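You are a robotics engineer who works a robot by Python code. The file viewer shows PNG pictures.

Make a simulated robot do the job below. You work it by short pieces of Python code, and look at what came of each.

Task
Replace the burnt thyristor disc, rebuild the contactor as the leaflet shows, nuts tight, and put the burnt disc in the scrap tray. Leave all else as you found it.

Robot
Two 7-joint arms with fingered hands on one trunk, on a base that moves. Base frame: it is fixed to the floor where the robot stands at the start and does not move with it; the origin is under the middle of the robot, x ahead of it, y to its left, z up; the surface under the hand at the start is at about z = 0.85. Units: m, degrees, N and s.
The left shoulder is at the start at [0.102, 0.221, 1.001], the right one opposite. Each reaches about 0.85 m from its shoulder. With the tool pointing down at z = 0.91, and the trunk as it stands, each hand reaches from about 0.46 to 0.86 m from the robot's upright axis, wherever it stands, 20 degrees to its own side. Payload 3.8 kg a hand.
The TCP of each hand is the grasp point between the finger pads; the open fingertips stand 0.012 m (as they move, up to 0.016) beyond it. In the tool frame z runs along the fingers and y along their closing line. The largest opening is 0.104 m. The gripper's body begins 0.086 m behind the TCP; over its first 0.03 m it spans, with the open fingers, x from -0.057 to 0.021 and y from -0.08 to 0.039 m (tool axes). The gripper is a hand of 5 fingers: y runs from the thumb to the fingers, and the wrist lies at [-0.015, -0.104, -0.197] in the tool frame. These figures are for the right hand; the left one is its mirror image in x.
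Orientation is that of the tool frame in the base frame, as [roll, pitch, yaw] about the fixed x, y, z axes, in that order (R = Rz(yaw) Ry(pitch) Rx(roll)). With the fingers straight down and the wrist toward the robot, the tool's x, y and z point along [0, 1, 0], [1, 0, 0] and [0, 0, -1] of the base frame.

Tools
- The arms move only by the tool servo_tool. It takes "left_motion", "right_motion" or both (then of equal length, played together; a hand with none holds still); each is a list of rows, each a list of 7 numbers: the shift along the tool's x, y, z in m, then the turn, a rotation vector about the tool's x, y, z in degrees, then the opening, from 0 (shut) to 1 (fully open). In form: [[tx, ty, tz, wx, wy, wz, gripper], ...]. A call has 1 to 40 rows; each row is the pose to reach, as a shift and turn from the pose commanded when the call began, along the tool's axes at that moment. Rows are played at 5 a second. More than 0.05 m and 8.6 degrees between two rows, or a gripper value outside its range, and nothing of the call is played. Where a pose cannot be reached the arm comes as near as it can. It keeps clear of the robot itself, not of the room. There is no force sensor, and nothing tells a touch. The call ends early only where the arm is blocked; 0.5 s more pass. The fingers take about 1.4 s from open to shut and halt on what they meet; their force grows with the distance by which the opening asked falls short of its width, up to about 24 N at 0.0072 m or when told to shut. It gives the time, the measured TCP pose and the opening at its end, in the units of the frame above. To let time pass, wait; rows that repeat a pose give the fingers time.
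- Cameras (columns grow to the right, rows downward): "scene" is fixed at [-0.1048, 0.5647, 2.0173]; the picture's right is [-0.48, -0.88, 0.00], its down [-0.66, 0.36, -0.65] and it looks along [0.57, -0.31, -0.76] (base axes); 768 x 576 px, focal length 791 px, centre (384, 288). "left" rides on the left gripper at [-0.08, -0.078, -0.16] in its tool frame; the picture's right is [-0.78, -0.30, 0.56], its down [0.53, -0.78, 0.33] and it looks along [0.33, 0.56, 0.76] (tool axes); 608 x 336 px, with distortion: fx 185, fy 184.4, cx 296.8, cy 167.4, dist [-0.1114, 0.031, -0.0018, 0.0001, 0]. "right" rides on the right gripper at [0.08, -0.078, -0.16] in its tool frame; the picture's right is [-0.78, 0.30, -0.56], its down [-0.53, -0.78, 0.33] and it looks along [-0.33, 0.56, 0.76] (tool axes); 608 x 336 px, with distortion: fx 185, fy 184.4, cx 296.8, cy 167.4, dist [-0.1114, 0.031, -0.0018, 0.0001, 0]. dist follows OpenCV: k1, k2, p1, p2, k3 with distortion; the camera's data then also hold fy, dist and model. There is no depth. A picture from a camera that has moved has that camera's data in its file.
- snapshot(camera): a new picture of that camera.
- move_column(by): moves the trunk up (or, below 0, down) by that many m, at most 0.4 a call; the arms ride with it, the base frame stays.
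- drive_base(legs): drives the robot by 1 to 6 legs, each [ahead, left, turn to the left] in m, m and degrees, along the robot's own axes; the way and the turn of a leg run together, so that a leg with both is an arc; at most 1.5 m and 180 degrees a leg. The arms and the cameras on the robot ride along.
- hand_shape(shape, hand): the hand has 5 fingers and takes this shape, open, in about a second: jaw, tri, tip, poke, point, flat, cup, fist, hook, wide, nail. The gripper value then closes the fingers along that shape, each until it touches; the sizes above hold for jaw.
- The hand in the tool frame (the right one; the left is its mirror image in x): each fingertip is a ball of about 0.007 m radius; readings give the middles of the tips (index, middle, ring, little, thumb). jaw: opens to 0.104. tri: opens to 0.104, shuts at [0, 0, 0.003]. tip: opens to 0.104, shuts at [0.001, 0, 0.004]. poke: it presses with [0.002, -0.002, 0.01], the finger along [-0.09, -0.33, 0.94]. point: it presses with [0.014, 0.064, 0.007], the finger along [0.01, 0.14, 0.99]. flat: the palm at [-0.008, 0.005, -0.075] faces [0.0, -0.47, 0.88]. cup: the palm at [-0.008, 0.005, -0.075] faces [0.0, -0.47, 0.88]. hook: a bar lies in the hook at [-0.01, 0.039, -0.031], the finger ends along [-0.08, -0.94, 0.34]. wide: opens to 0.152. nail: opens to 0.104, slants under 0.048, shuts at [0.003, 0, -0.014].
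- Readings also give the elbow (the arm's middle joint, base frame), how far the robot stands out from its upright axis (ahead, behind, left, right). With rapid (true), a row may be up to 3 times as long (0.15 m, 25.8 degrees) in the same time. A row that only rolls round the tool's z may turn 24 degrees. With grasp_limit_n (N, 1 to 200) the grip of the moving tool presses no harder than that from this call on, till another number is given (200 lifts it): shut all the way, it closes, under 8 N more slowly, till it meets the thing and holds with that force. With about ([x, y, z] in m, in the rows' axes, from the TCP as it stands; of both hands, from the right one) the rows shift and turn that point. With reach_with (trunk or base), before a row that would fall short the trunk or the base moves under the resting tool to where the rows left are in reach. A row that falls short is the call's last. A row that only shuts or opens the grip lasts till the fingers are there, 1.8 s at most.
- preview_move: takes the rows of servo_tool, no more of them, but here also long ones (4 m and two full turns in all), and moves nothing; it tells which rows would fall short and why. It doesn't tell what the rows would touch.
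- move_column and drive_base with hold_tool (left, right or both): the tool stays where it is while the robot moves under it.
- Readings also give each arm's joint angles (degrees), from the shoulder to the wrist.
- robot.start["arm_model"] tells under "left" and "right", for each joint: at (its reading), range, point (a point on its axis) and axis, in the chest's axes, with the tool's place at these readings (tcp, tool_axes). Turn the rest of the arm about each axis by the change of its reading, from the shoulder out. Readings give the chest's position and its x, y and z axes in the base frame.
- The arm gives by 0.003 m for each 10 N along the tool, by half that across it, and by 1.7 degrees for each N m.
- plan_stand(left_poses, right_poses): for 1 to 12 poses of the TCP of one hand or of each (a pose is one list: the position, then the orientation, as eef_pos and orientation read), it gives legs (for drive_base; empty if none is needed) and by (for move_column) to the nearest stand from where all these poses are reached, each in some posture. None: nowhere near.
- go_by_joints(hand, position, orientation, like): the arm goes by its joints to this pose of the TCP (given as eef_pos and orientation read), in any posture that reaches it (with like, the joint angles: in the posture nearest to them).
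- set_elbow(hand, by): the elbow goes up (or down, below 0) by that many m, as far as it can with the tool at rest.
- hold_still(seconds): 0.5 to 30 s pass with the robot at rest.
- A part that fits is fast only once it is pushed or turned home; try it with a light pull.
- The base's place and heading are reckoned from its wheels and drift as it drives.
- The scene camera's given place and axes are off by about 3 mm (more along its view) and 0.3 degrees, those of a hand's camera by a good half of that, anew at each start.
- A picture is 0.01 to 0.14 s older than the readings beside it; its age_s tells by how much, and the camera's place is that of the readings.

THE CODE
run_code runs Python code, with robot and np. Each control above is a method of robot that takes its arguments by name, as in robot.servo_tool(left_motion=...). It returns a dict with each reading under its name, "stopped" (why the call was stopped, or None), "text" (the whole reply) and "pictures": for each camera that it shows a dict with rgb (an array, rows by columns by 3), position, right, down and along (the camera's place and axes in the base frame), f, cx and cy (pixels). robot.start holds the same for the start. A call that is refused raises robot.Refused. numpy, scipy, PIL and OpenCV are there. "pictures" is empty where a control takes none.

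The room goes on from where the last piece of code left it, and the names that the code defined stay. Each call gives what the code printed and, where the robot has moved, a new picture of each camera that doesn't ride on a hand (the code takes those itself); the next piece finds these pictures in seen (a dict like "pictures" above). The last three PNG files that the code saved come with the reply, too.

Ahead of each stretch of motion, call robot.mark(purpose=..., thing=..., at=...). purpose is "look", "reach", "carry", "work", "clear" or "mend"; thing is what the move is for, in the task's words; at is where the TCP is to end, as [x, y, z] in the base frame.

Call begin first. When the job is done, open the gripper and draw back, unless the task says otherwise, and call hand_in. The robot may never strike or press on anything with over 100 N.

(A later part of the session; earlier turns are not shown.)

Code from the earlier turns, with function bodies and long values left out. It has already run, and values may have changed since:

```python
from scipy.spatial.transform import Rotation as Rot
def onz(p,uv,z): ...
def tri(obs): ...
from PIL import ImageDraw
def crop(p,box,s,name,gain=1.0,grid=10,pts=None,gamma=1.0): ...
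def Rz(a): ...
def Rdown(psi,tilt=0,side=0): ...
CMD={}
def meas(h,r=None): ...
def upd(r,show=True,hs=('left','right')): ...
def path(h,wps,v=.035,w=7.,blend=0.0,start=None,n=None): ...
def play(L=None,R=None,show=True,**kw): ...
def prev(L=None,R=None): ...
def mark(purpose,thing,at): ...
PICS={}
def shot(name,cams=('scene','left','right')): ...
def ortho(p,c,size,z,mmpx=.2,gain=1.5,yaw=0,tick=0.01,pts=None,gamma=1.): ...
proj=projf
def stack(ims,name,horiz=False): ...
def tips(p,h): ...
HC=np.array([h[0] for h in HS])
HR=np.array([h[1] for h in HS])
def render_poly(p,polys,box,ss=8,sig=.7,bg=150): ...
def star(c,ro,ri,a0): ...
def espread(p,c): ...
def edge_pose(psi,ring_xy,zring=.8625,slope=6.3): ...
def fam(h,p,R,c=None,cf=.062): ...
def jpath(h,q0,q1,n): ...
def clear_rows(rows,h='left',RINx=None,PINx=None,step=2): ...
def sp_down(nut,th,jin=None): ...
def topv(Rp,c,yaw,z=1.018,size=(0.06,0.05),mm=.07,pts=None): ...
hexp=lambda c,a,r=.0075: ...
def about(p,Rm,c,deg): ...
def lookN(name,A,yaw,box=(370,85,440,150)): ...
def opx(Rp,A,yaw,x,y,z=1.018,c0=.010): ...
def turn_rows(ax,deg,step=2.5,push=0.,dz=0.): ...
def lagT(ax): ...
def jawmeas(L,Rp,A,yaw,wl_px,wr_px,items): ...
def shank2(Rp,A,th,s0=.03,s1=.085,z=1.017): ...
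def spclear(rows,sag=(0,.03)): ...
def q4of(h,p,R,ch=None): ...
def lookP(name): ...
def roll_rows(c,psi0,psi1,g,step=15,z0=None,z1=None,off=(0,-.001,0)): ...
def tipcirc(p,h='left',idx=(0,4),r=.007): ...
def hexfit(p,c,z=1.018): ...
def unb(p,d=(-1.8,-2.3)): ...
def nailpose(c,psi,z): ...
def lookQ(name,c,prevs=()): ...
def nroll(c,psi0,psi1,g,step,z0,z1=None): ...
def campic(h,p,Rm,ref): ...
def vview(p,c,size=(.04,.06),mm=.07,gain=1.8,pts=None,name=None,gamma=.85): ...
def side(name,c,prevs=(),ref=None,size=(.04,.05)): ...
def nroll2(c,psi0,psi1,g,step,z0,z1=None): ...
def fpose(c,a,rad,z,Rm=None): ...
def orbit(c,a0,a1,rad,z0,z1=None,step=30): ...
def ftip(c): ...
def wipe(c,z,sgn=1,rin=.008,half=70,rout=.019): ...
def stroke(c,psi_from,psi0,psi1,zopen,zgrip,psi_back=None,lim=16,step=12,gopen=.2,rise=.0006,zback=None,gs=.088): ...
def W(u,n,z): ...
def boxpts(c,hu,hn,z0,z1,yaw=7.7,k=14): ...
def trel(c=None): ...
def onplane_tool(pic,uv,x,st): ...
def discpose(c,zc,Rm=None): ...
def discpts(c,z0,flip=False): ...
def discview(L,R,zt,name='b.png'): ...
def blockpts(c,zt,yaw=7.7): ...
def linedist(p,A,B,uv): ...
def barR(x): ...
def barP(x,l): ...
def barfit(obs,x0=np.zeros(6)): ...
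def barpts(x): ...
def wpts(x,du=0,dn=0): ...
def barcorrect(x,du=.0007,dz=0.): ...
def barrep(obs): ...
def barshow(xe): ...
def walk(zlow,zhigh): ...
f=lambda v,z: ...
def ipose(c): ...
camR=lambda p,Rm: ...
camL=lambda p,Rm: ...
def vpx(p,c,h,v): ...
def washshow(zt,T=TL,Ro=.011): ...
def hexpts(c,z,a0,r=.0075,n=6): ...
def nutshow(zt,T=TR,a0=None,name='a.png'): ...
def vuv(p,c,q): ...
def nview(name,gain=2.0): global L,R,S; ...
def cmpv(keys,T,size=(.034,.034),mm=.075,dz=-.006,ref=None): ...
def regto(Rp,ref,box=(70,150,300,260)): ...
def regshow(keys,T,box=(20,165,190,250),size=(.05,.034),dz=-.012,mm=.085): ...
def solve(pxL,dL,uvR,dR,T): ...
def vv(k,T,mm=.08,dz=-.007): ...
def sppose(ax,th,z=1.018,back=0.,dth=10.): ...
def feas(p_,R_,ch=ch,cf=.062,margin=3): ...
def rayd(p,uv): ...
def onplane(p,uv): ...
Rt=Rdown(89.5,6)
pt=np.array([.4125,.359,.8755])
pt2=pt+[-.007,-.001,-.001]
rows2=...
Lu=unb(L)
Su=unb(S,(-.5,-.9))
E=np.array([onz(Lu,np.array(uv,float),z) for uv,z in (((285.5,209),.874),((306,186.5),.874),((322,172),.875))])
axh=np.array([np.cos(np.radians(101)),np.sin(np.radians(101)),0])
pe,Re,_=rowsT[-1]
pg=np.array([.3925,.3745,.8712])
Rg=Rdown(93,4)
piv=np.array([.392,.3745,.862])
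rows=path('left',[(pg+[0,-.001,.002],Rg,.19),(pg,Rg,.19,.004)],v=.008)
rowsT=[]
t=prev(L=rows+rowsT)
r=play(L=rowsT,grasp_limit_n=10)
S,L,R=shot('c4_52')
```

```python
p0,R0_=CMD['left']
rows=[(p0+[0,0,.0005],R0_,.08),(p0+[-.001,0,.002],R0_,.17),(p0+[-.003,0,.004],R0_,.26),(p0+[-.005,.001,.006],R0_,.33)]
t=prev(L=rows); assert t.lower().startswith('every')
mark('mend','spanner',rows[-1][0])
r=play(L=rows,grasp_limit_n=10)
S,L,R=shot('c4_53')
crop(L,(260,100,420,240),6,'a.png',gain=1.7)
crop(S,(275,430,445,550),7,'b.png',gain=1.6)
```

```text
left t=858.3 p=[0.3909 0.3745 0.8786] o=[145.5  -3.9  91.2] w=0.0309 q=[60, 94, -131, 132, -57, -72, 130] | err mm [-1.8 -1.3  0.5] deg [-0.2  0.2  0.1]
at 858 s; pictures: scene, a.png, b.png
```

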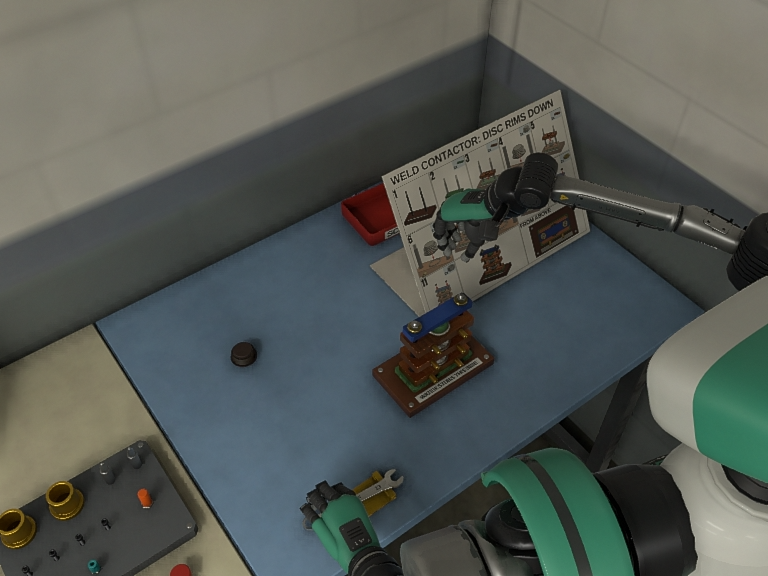

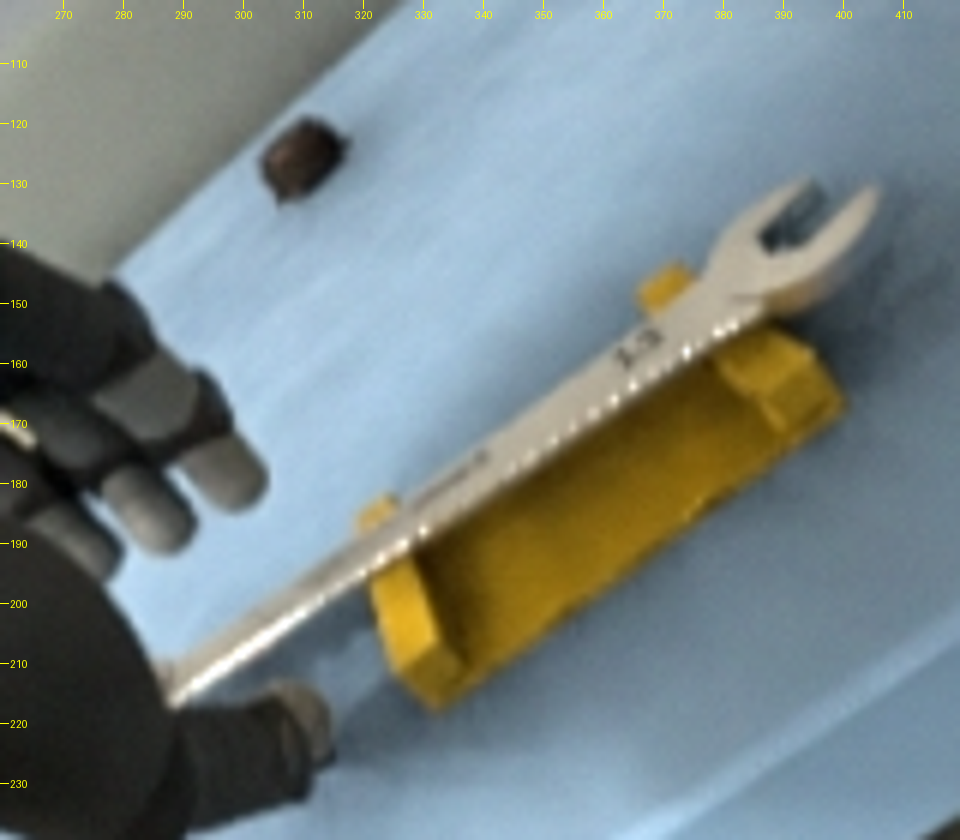

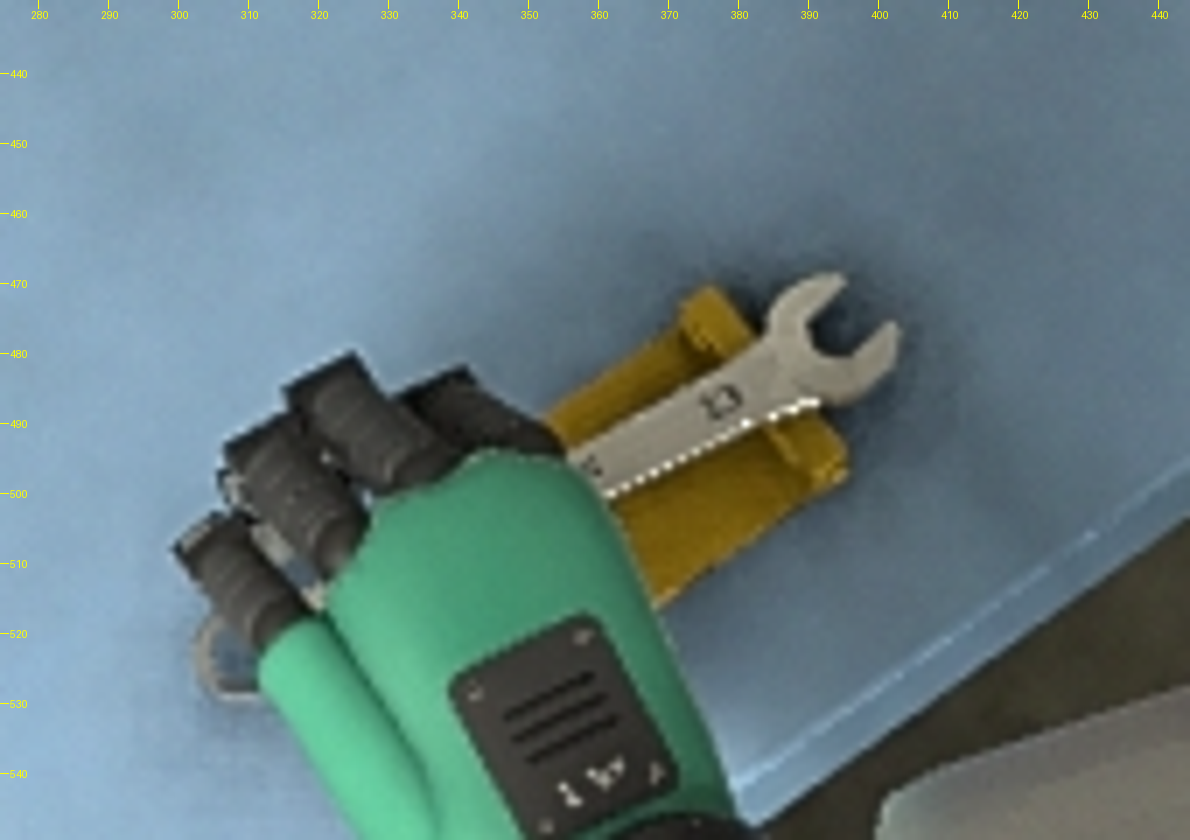

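```python
Su=unb(S,(-.5,-.9)); Lu=unb(L)
for nm,a,b in (('13',(365.7,357.3-200),(377.6,487)),('tipA',(394.5,129.5),(395,469)),('tipB',(405.5,131),(403,476)),('seat',(387.5,141),(391,480))):
    print(nm,tri([(Lu,a),(Su,b)]))
ring=onz(Su,np.array([308.3,523.3]),.868); jaw=onz(Su,np.array([394.2,477.6]),.867); lab=onz(Su,np.array([377.6,487.]),.866)
print(ring,jaw,lab,np.degrees(np.arctan2(*(ring-lab)[[1,0]])),np.linalg.norm(ring-jaw))
Sold=unb(PICS['c4_40','s'],(-.5,-.9)); print('old ring',onz(Sold,np.array([306.3,526.]),.868))
stack([ortho(q,(.40,.345),(.07,.20),.867,mmpx=.16) for q in (Su,Lu)],'a.png',False)
```

```text
13 (array([0.4032, 0.2963, 0.8688]), [array([-0.11,  0.18]), array([ 0.09, -0.1 ])])
tipA (array([0.4173, 0.258 , 0.8683]), [array([ 0.65, -0.72]), array([-0.47,  0.3 ])])
tipB (array([0.3999, 0.2535, 0.8698]), [array([ 0.92, -0.94]), array([-0.59,  0.35])])
seat (array([0.4032, 0.2719, 0.8698]), [array([-0.35,  0.43]), array([ 0.25, -0.19])])
[0.4016 0.4176 0.868 ] [0.4055 0.2652 0.867 ] [0.4044 0.2959 0.866 ] 91.30879554477582 0.15239082977794435
old ring [0.3991 0.4221 0.868 ]
at 858 s; pictures: a.png
```

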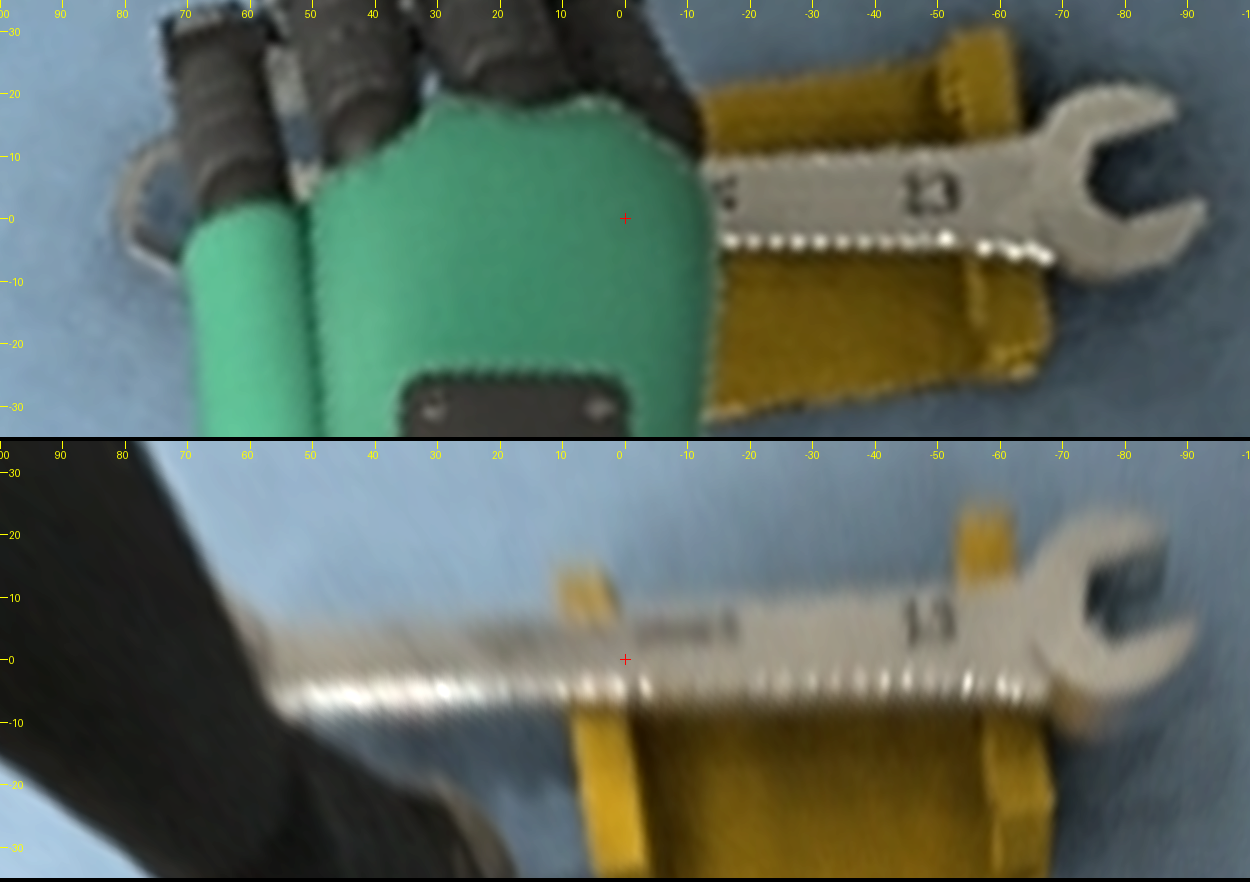

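```python
pg=np.array([.4032,.3888,.870]); Rg=Rdown(84)
rows=path('left',[(pg+[-.002,-.002,.004],Rdown(86,8),.33),(pg,Rg,.3)],v=.008,w=7.5,blend=.4)
t=prev(L=rows); print(t[:40],len(rows)); assert t.lower().startswith('every')
mark('reach','spanner',pg)
r=play(L=rows,grasp_limit_n=200)
S,L,R=shot('c4_54')
crop(L,(260,100,440,240),6,'a.png',gain=1.5,pts=proj(unb(L),tipcirc(L,idx=(0,1,4))))
```

```text
every row is in reach
left fingertips at 6
left t=859.8 p=[0.4007 0.3883 0.8701] o=[180.    0.3  84. ] w=0.0303 q=[50, 105, -94, 132, 12, -31, 83] | err mm [-2.5 -0.5  0.1] deg [-0.3  0.   0. ]
at 860 s; pictures: scene, a.png
```

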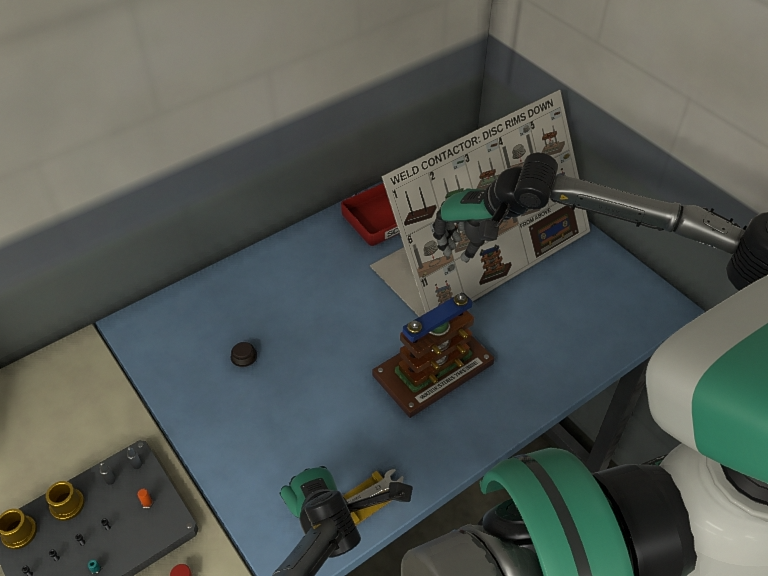

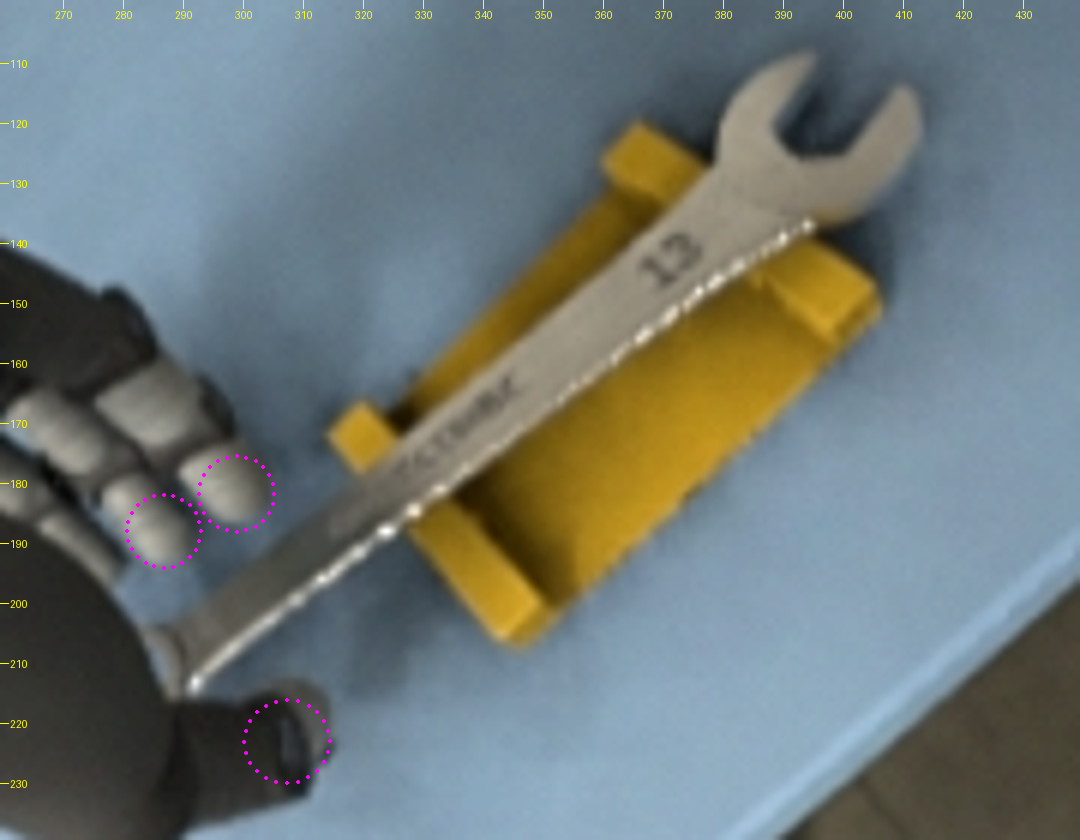

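```python
L3=unb(PICS['c4_53','l']); L4=unb(L); P_,R_=meas('left')
for nm,a,b in (('13',(365.7,157.3),(371.2,142.8)),('tipA',(394.5,129.5),(395,108.5)),('tipB',(405.5,131),(410,113.7)),('seat',(388.5,141.5),(393,125.5)),('wallNW',(324,182),(320,166.5))):
    X,e=tri([(L3,a),(L4,b)]); print(nm,X,e,(R_.T@(X-P_)*1e3).round(1))
for z in (.867,.869,.871):
    print(z,[(R_.T@(onz(L4,np.array(uv),z)-P_)*1e3).round(1) for uv in ((301,192.),(307,201.),(288.5,206))])
```

```text
13 [0.4057 0.2964 0.8675] [array([-0.08,  0.09]), array([ 0.08, -0.1 ])] [-90.8  14.6   3.1]
tipA [0.4193 0.2586 0.8671] [array([ 0.02, -0.03]), array([-0.02,  0.03])] [-127.1   32.1    3.7]
tipB [0.4053 0.2536 0.8664] [array([-0.03,  0.05]), array([ 0.04, -0.05])] [-133.5   18.7    4.4]
seat [0.4064 0.2711 0.867 ] [array([-0.26,  0.34]), array([ 0.29, -0.35])] [-115.9   17.9    3.7]
wallNW [0.424  0.3521 0.8616] [array([ 0.14, -0.14]), array([-0.12,  0.18])] [-33.6  26.9   8.7]
0.867 [array([-4.2,  9.7,  3.1]), array([-7.1, -2.8,  3.1]), array([15.7,  3. ,  3. ])]
0.869 [array([-5.2,  8.7,  1.1]), array([-8. , -3.7,  1.1]), array([14.6,  2. ,  1. ])]
0.871 [array([-6.1,  7.7, -0.9]), array([-8.9, -4.6, -0.9]), array([13.4,  1.1, -1. ])]
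at 860 s; pictures: none, as the robot has not moved
```

```python
pg2=pg+[.002,-.0005,-.0013]
mark('reach','spanner',pg2)
r=play(L=[(pg2,Rg,.2),(pg2,Rg,.13),(pg2,Rg,.09),(pg2,Rg,.06),(pg2,Rg,.04)],grasp_limit_n=200); print(r['left_fingertips'])
S,L,R=shot('c4_55')
stack([crop(PICS[k,'l'],(260,100,430,240),4,None,gain=1.5) for k in ('c4_55','c2_15')],'a.png',True)
```

```text
left t=862.6 p=[0.4041 0.3895 0.8703] o=[179.8   0.2  84.2] w=0.0059 q=[50, 105, -94, 132, 12, -32, 83] | err mm [-1.1  1.2  1.6] deg [-0.2 -0.2  0.2]
[[-0.0056, 0.0092, 0.0037], [0.0101, 0.0085, 0.0019], [0.0273, 0.0085, -0.0009], [0.0416, 0.0122, -0.012], [0.0006, 0.0016, -0.0018]]
at 863 s; pictures: scene, a.png
```

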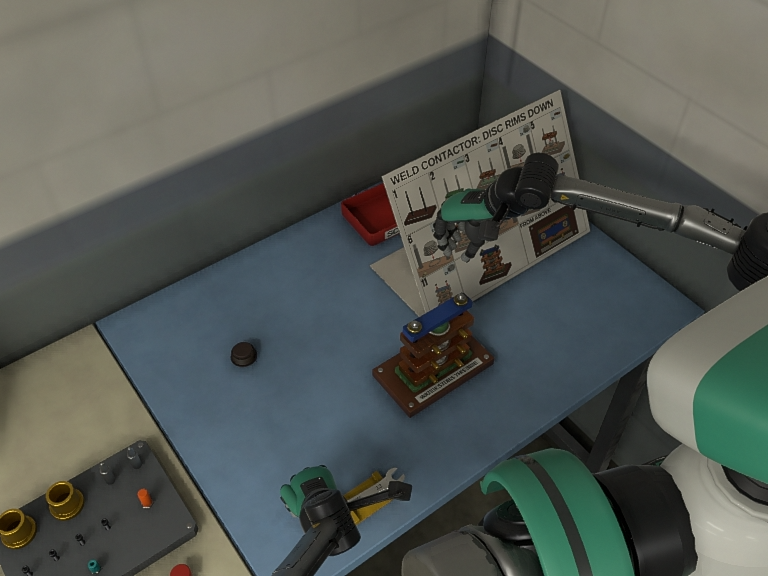

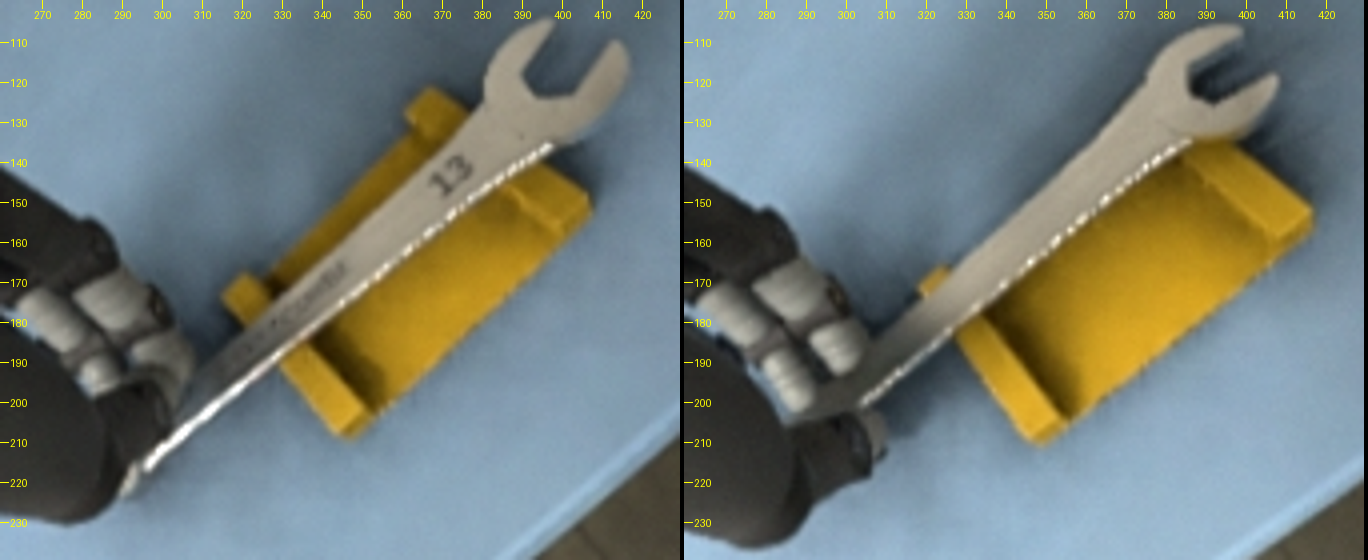

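```python
p0,Rg=CMD['left']
mark('mend','spanner',p0)
r=play(L=[(p0,Rg,.12),(p0,Rg,.2),(p0,Rg,.3)],grasp_limit_n=200)
S,L,R=shot('c4_56')
stack([crop(PICS[k,'l'],(270,95,450,235),4,None,gain=1.5) for k in ('c4_56','c2_0')],'a.png',True)
stack([crop(PICS[k,'l'],(270,95,450,235),4,None,gain=1.5) for k in ('c4_42','c4_54')],'b.png',True)
```

```text
left t=863.9 p=[0.403  0.3888 0.8686] o=[179.9   0.2  84.2] w=0.0311 q=[50, 104, -94, 132, 12, -32, 83] | err mm [-2.2  0.5 -0.1] deg [-0.2 -0.1  0.2]
at 864 s; pictures: scene, a.png, b.png
```

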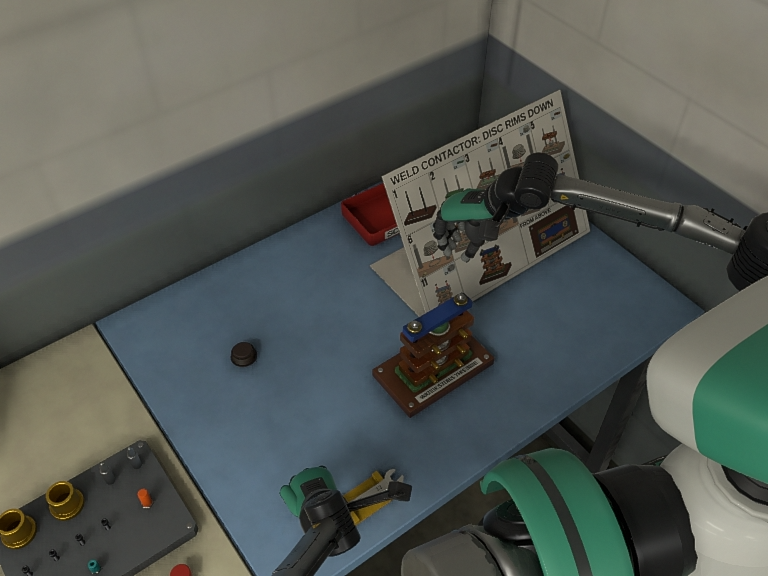

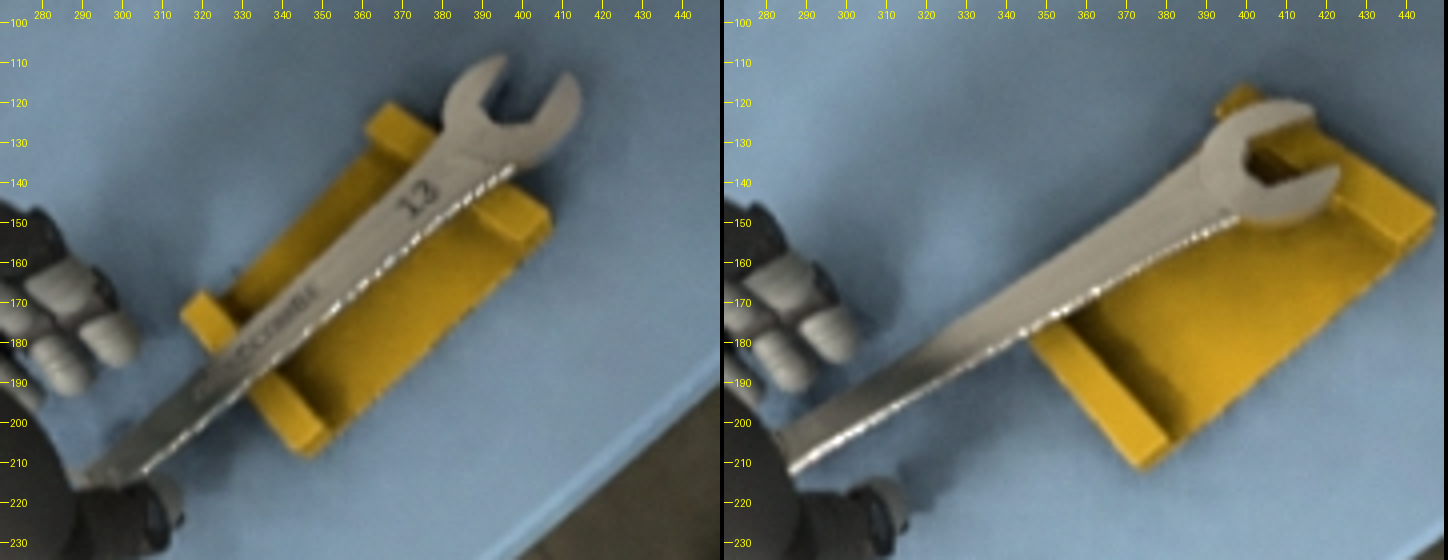

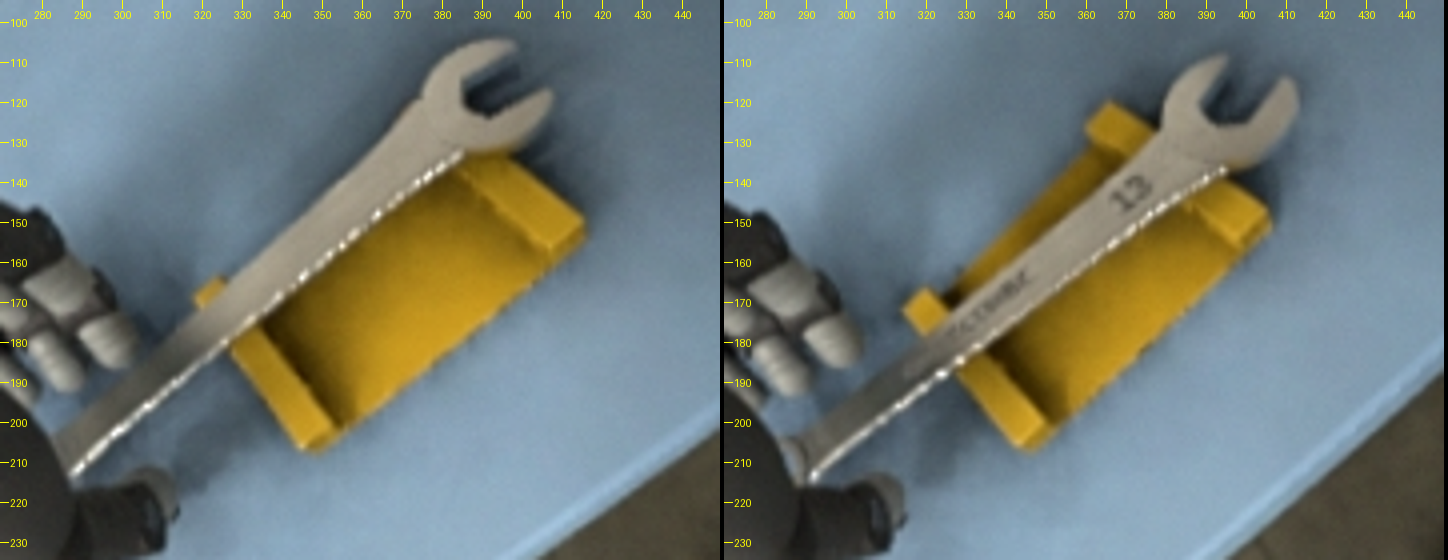

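```python
def spmeas(L,edgesA,edgesB,z=.867):
    Lu=unb(L); P_,R_=meas('left',L['state'])
    A=np.array([onz(Lu,np.array(uv,float),z) for uv in edgesA]); B=np.array([onz(Lu,np.array(uv,float),z) for uv in edgesB])
    return (A-P_)@R_*1e3,(B-P_)@R_*1e3
P_,R_=meas('left')
def tooltop(L,z,c=(-.05,.005),size=(.05,.19),mm=.14):
    P_,R_=meas('left',L['state']); psi=np.degrees(np.arctan2(R_[1,0],R_[0,0]))
    return ortho(unb(L),P_+R_@[c[0],c[1],0],size,z,mmpx=mm,yaw=psi-90,gain=1.5,pts=np.vstack([tips(L,'left')[[0,1,2,4]],[P_+R_@[x_,0,0] for x_ in np.arange(-.12,.031,.01)]]))
stack([tooltop(PICS['c4_56','l'],.867),tooltop(PICS['c2_0','l'],.866),tooltop(PICS['c2_1','l'],.866)],'a.png',False)
```

```text
at 864 s; pictures: a.png
```

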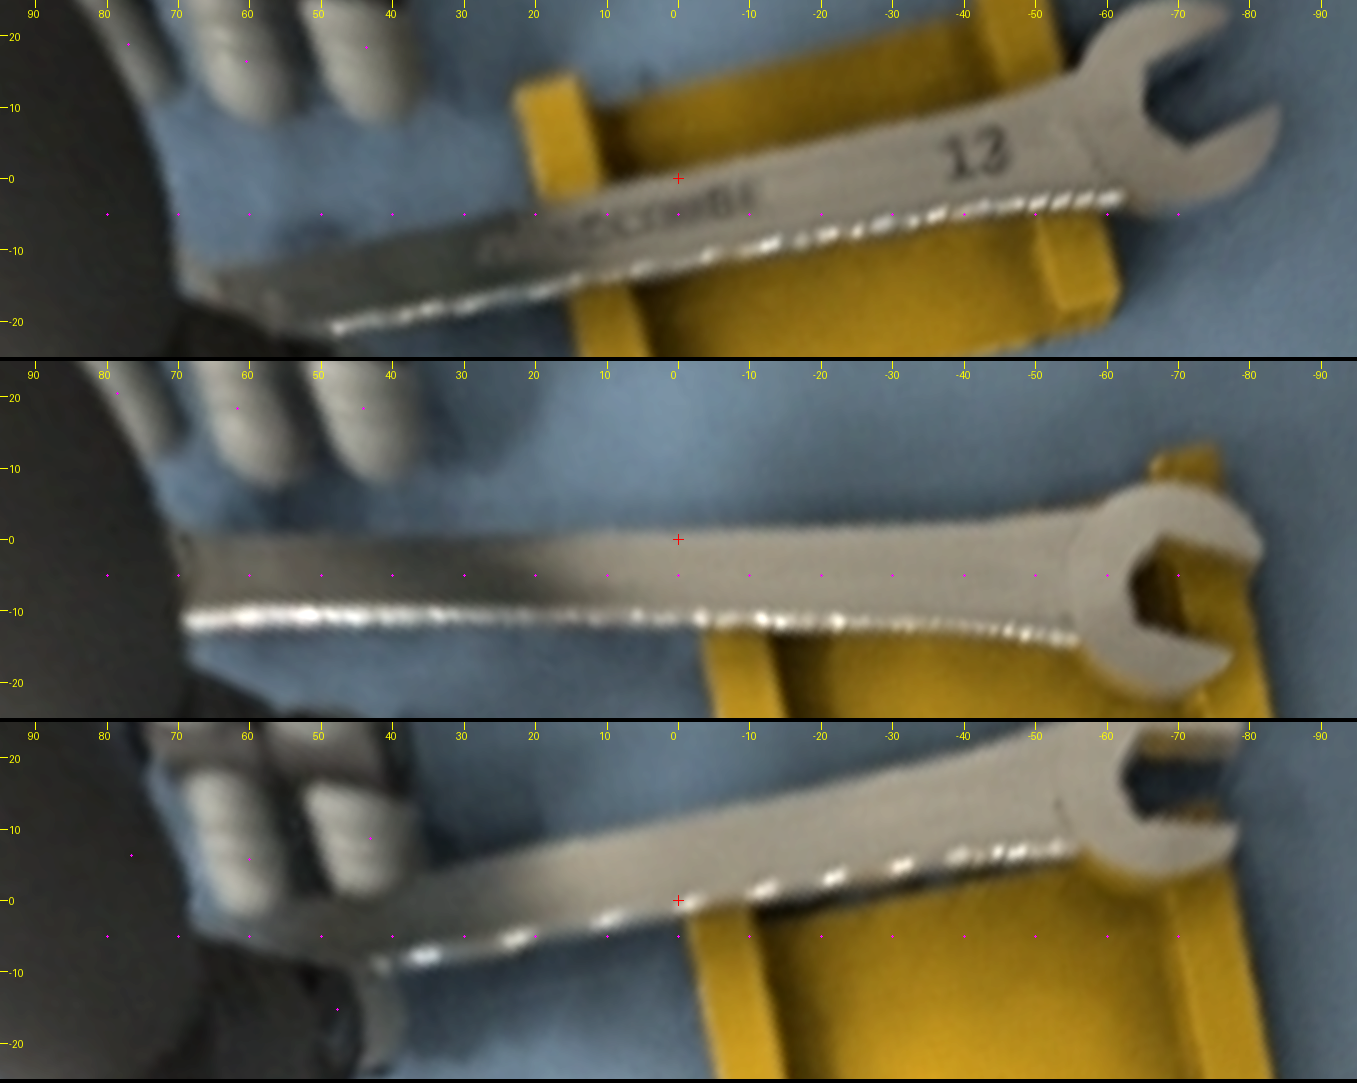

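```python
p0,R0_=CMD['left']
pg=p0+R0_@[-.003,-.0103,0]; pg[2]=.8668; Rg=Rdown(93)
rows=path('left',[(pg,Rg,.3)],v=.005,w=4)
t=prev(L=rows); print(t[:40],len(rows)); assert t.lower().startswith('every')
mark('reach','spanner',pg)
r=play(L=rows,grasp_limit_n=200)
S,L,R=shot('c4_57')
stack([tooltop(PICS['c4_57','l'],.867),tooltop(PICS['c2_0','l'],.866)],'a.png',False)
L3=unb(PICS['c4_53','l']); P_,R_=meas('left'); print(P_)
```

```text
every row is in reach
left fingertips at 4
left t=865.2 p=[0.3929 0.3871 0.8672] o=[-179.7   -0.1   93.1] w=0.0313 q=[51, 104, -97, 135, 9, -41, 93] | err mm [-1.7  0.7  0.4] deg [0.1 0.3 0.1]
[0.3929 0.3871 0.8672]
at 865 s; pictures: scene, a.png
```

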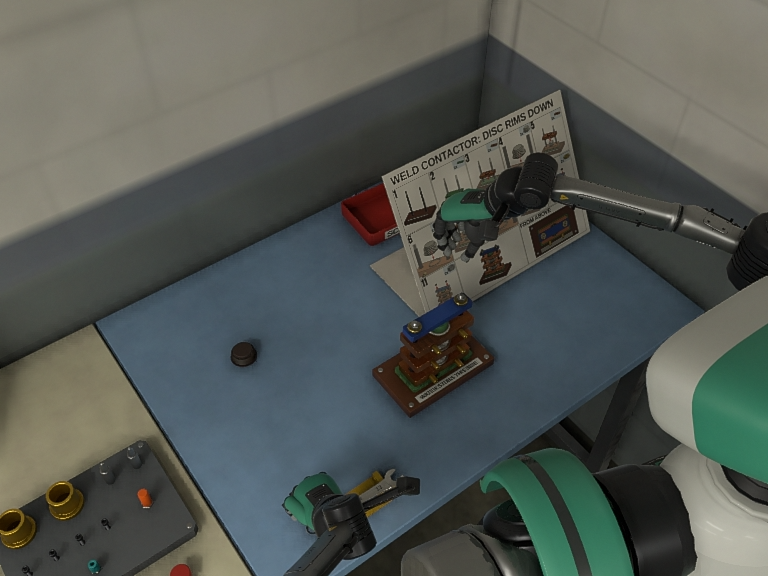

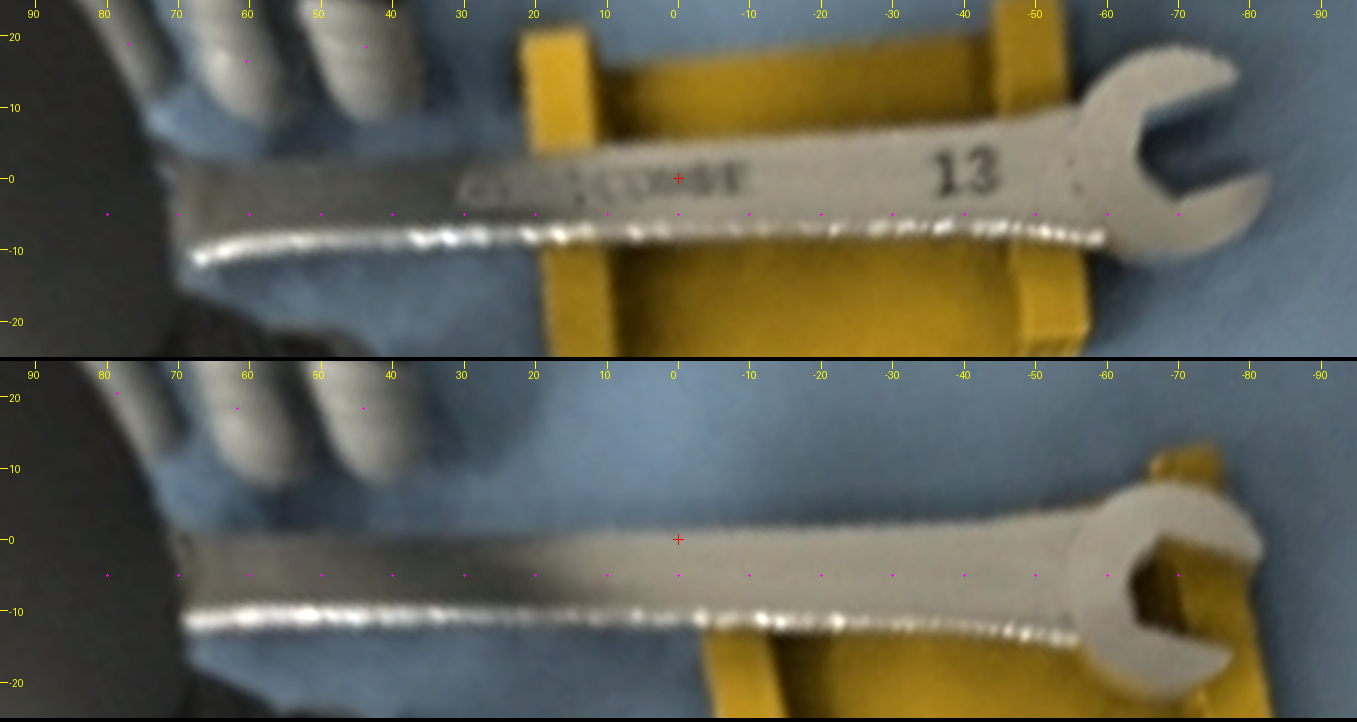

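```python
p0,Rg=CMD['left']; pg=p0+Rg@[0,.0016,0]; pg[2]=.8665
mark('reach','spanner',pg)
r=play(L=[(pg,Rg,.25),(pg,Rg,0.)],grasp_limit_n=12); print(r['left_fingertips'])
S,L,R=shot('c4_58')
stack([crop(PICS[k,'l'],(260,95,430,240),4,None,gain=1.5) for k in ('c4_58','c2_1')],'a.png',True)
```

```text
left t=866.6 p=[0.3947 0.3887 0.8657] o=[-179.7   -0.2   93.1] w=0.0077 q=[51, 103, -97, 134, 9, -41, 93] | err mm [-1.5  2.2 -0.8] deg [0.2 0.3 0.1]
[[-0.0058, 0.01, 0.0045], [0.0105, 0.0074, 0.0042], [0.0271, 0.0101, 0.0], [0.0424, 0.0054, -0.0135], [-0.0006, -0.0178, 0.0027]]
at 867 s; pictures: scene, a.png
```

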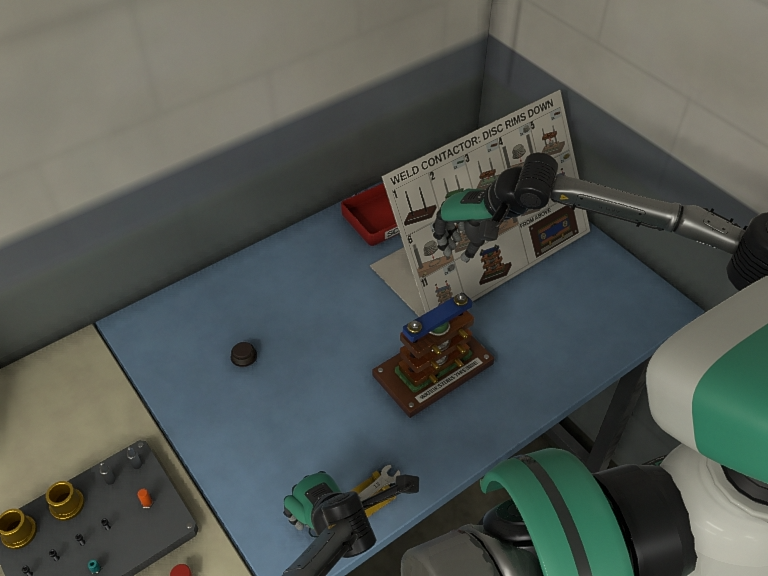

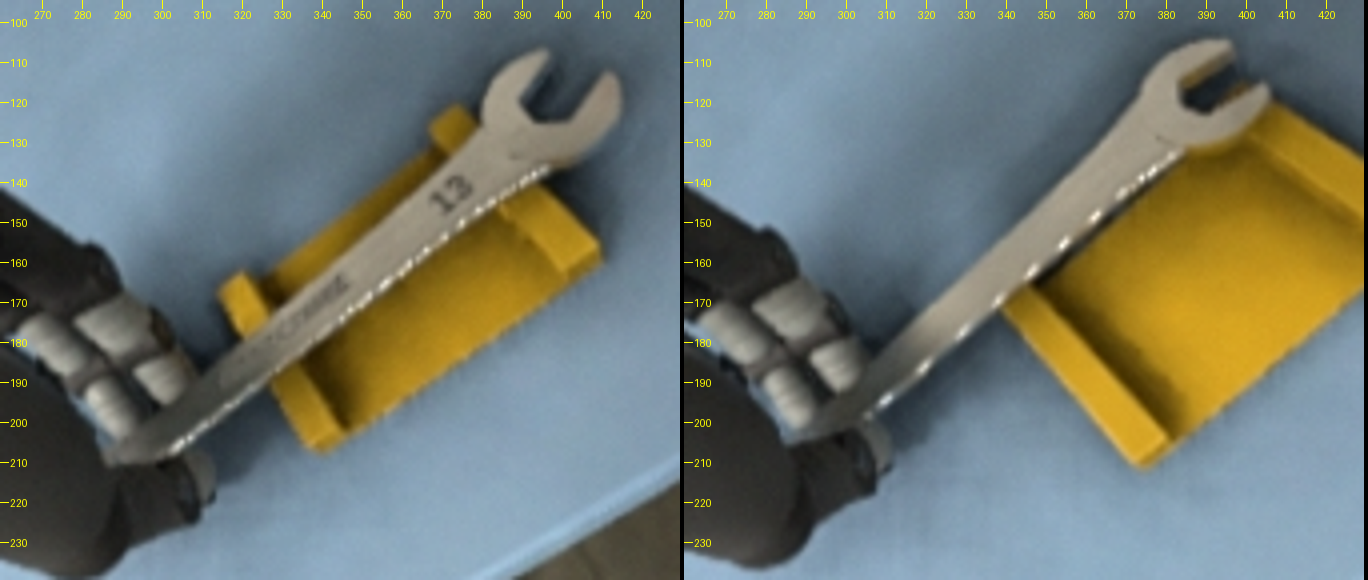

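```python
def cz(k): 
    q=PICS[k,'l']; im=crop(q,(278,176,324,228),9,None,gain=2.0,gamma=.8); ImageDraw.Draw(im).text((200,440),k,fill='white'); return im
stack([cz(k) for k in ('c4_58','c4_43','c2_1','c2_5')],'a.png',True)
out=[]
for k,q in PICS.items():
    if k[1]=='r' and 106<q['state']['time_s']<135:
        P_,R_=meas('left',q['state']); uv=proj(q,P_)[0]; print(k,uv.round(),np.linalg.norm(P_-q['position']).round(3))
```

```text
('c2_2', 'r') [-652. -156.] 0.488
('c2_3', 'r') [105.   9.] 0.304
('c2_4', 'r') [115.  34.] 0.309
('c2_5', 'r') [117.  44.] 0.295
('c2_6', 'r') [102.  51.] 0.293
('c2_7', 'r') [48. 48.] 0.288
('c2_8', 'r') [-80.  60.] 0.276
('c2_9', 'r') [-68. 204.] 0.208
('c2_10', 'r') [ 13. 204.] 0.225
('c2_11', 'r') [ 56. 209.] 0.218
('c2_12_0', 'r') [ 49. 216.] 0.216
('c2_12_1', 'r') [ 47. 225.] 0.217
('c2_12_2', 'r') [ 49. 232.] 0.217
('c2_12_3', 'r') [ 45. 238.] 0.217
('c2_12_4', 'r') [ 43. 246.] 0.216
('c2_13', 'r') [-964.   47.] 0.287
('c2_14', 'r') [-281755.  -88633.] 0.637
at 867 s; pictures: a.png
```

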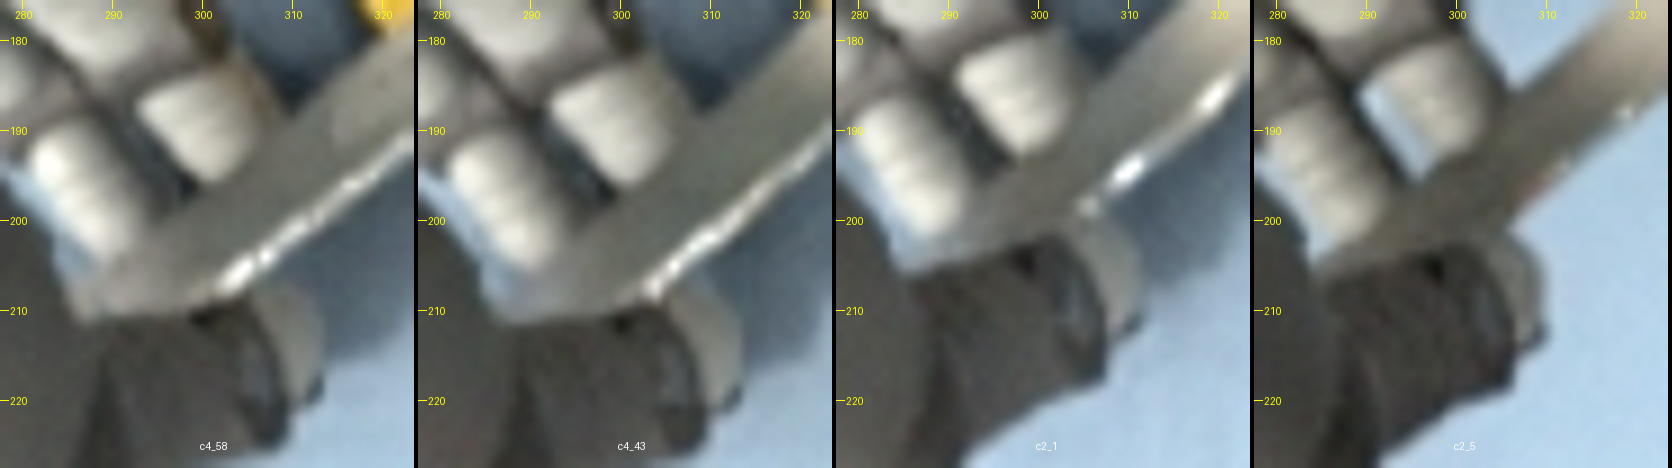

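```python
r=robot.hold_still(seconds=1.0); upd(r,True,('left',)); print(r['left_fingertips'])
S,L,R=shot('c4_59')
stack([cz(k) for k in ('c4_58','c4_59','c2_1')],'a.png',True)
stack([crop(PICS[k,'l'],(260,95,430,240),4,None,gain=1.5) for k in ('c4_58','c4_59')],'b.png',True)
```

```text
left t=867.6 p=[0.3946 0.3888 0.8654] o=[-179.6   -0.2   93.1] w=0.0038 q=[51, 103, -97, 134, 9, -41, 93] | err mm [-1.6  2.3 -1.1] deg [0.2 0.4 0.1]
[[-0.0063, 0.0026, 0.0038], [0.0107, 0.0022, 0.0024], [0.0268, 0.0083, -0.0013], [0.0441, 0.0033, -0.0128], [0.0002, -0.0053, 0.0004]]
at 868 s; pictures: scene, a.png, b.png
```

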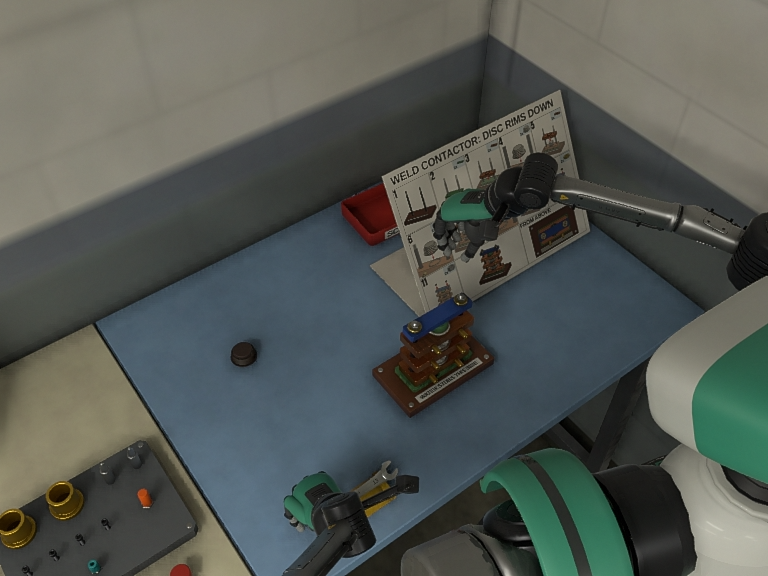

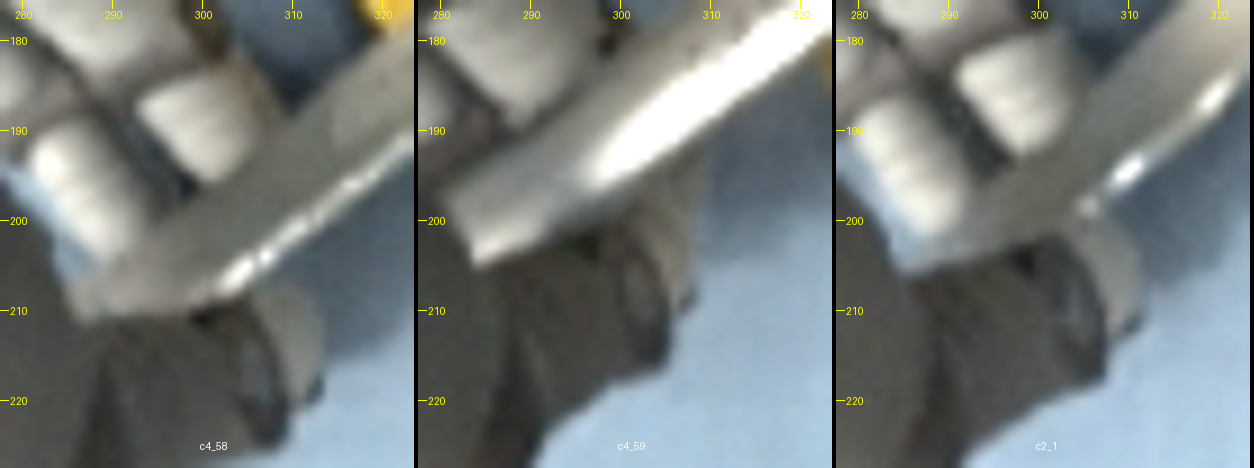

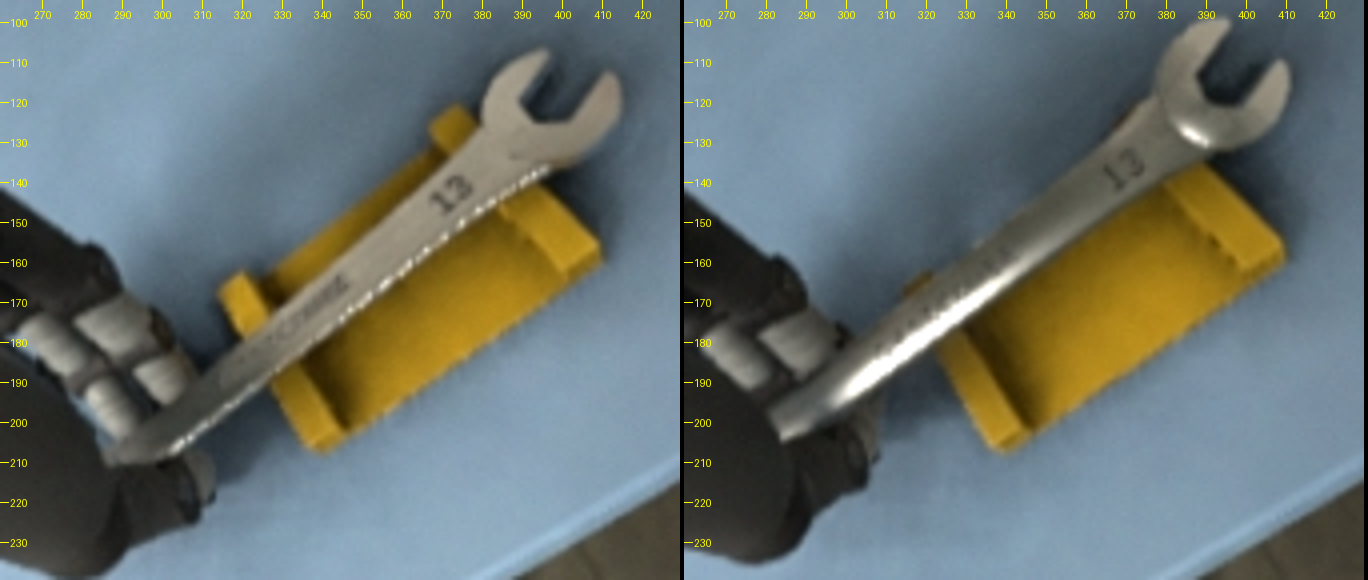

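```python
p0,R0_=CMD['left']
pg=p0.copy(); pg[2]=.8678; Rg=Rdown(93,5)
mark('mend','spanner',pg)
r=play(L=[(p0,R0_,.08),(p0,R0_,.15),(p0,R0_,.22),(p0+[0,0,.002],Rdown(93,3),.3),(pg,Rg,.3)],grasp_limit_n=12)
S,L,R=shot('c4_60')
stack([tooltop(PICS['c4_60','l'],.867,size=(.07,.19)),tooltop(PICS['c2_0','l'],.866)],'a.png',False)
print(tips(L,'left'))
```

```text
left t=869.9 p=[0.3946 0.3865 0.8682] o=[175.3   0.   93. ] w=0.0328 q=[52, 104, -101, 136, -4, -42, 102] | err mm [-1.6  0.   0.4] deg [-0.   0.3  0. ]
[[0.4172 0.3821 0.8667]
 [0.4165 0.3988 0.8666]
 [0.4169 0.4149 0.8702]
 [0.4162 0.4309 0.8837]
 [0.3706 0.3856 0.8642]]
at 870 s; pictures: scene, a.png
```

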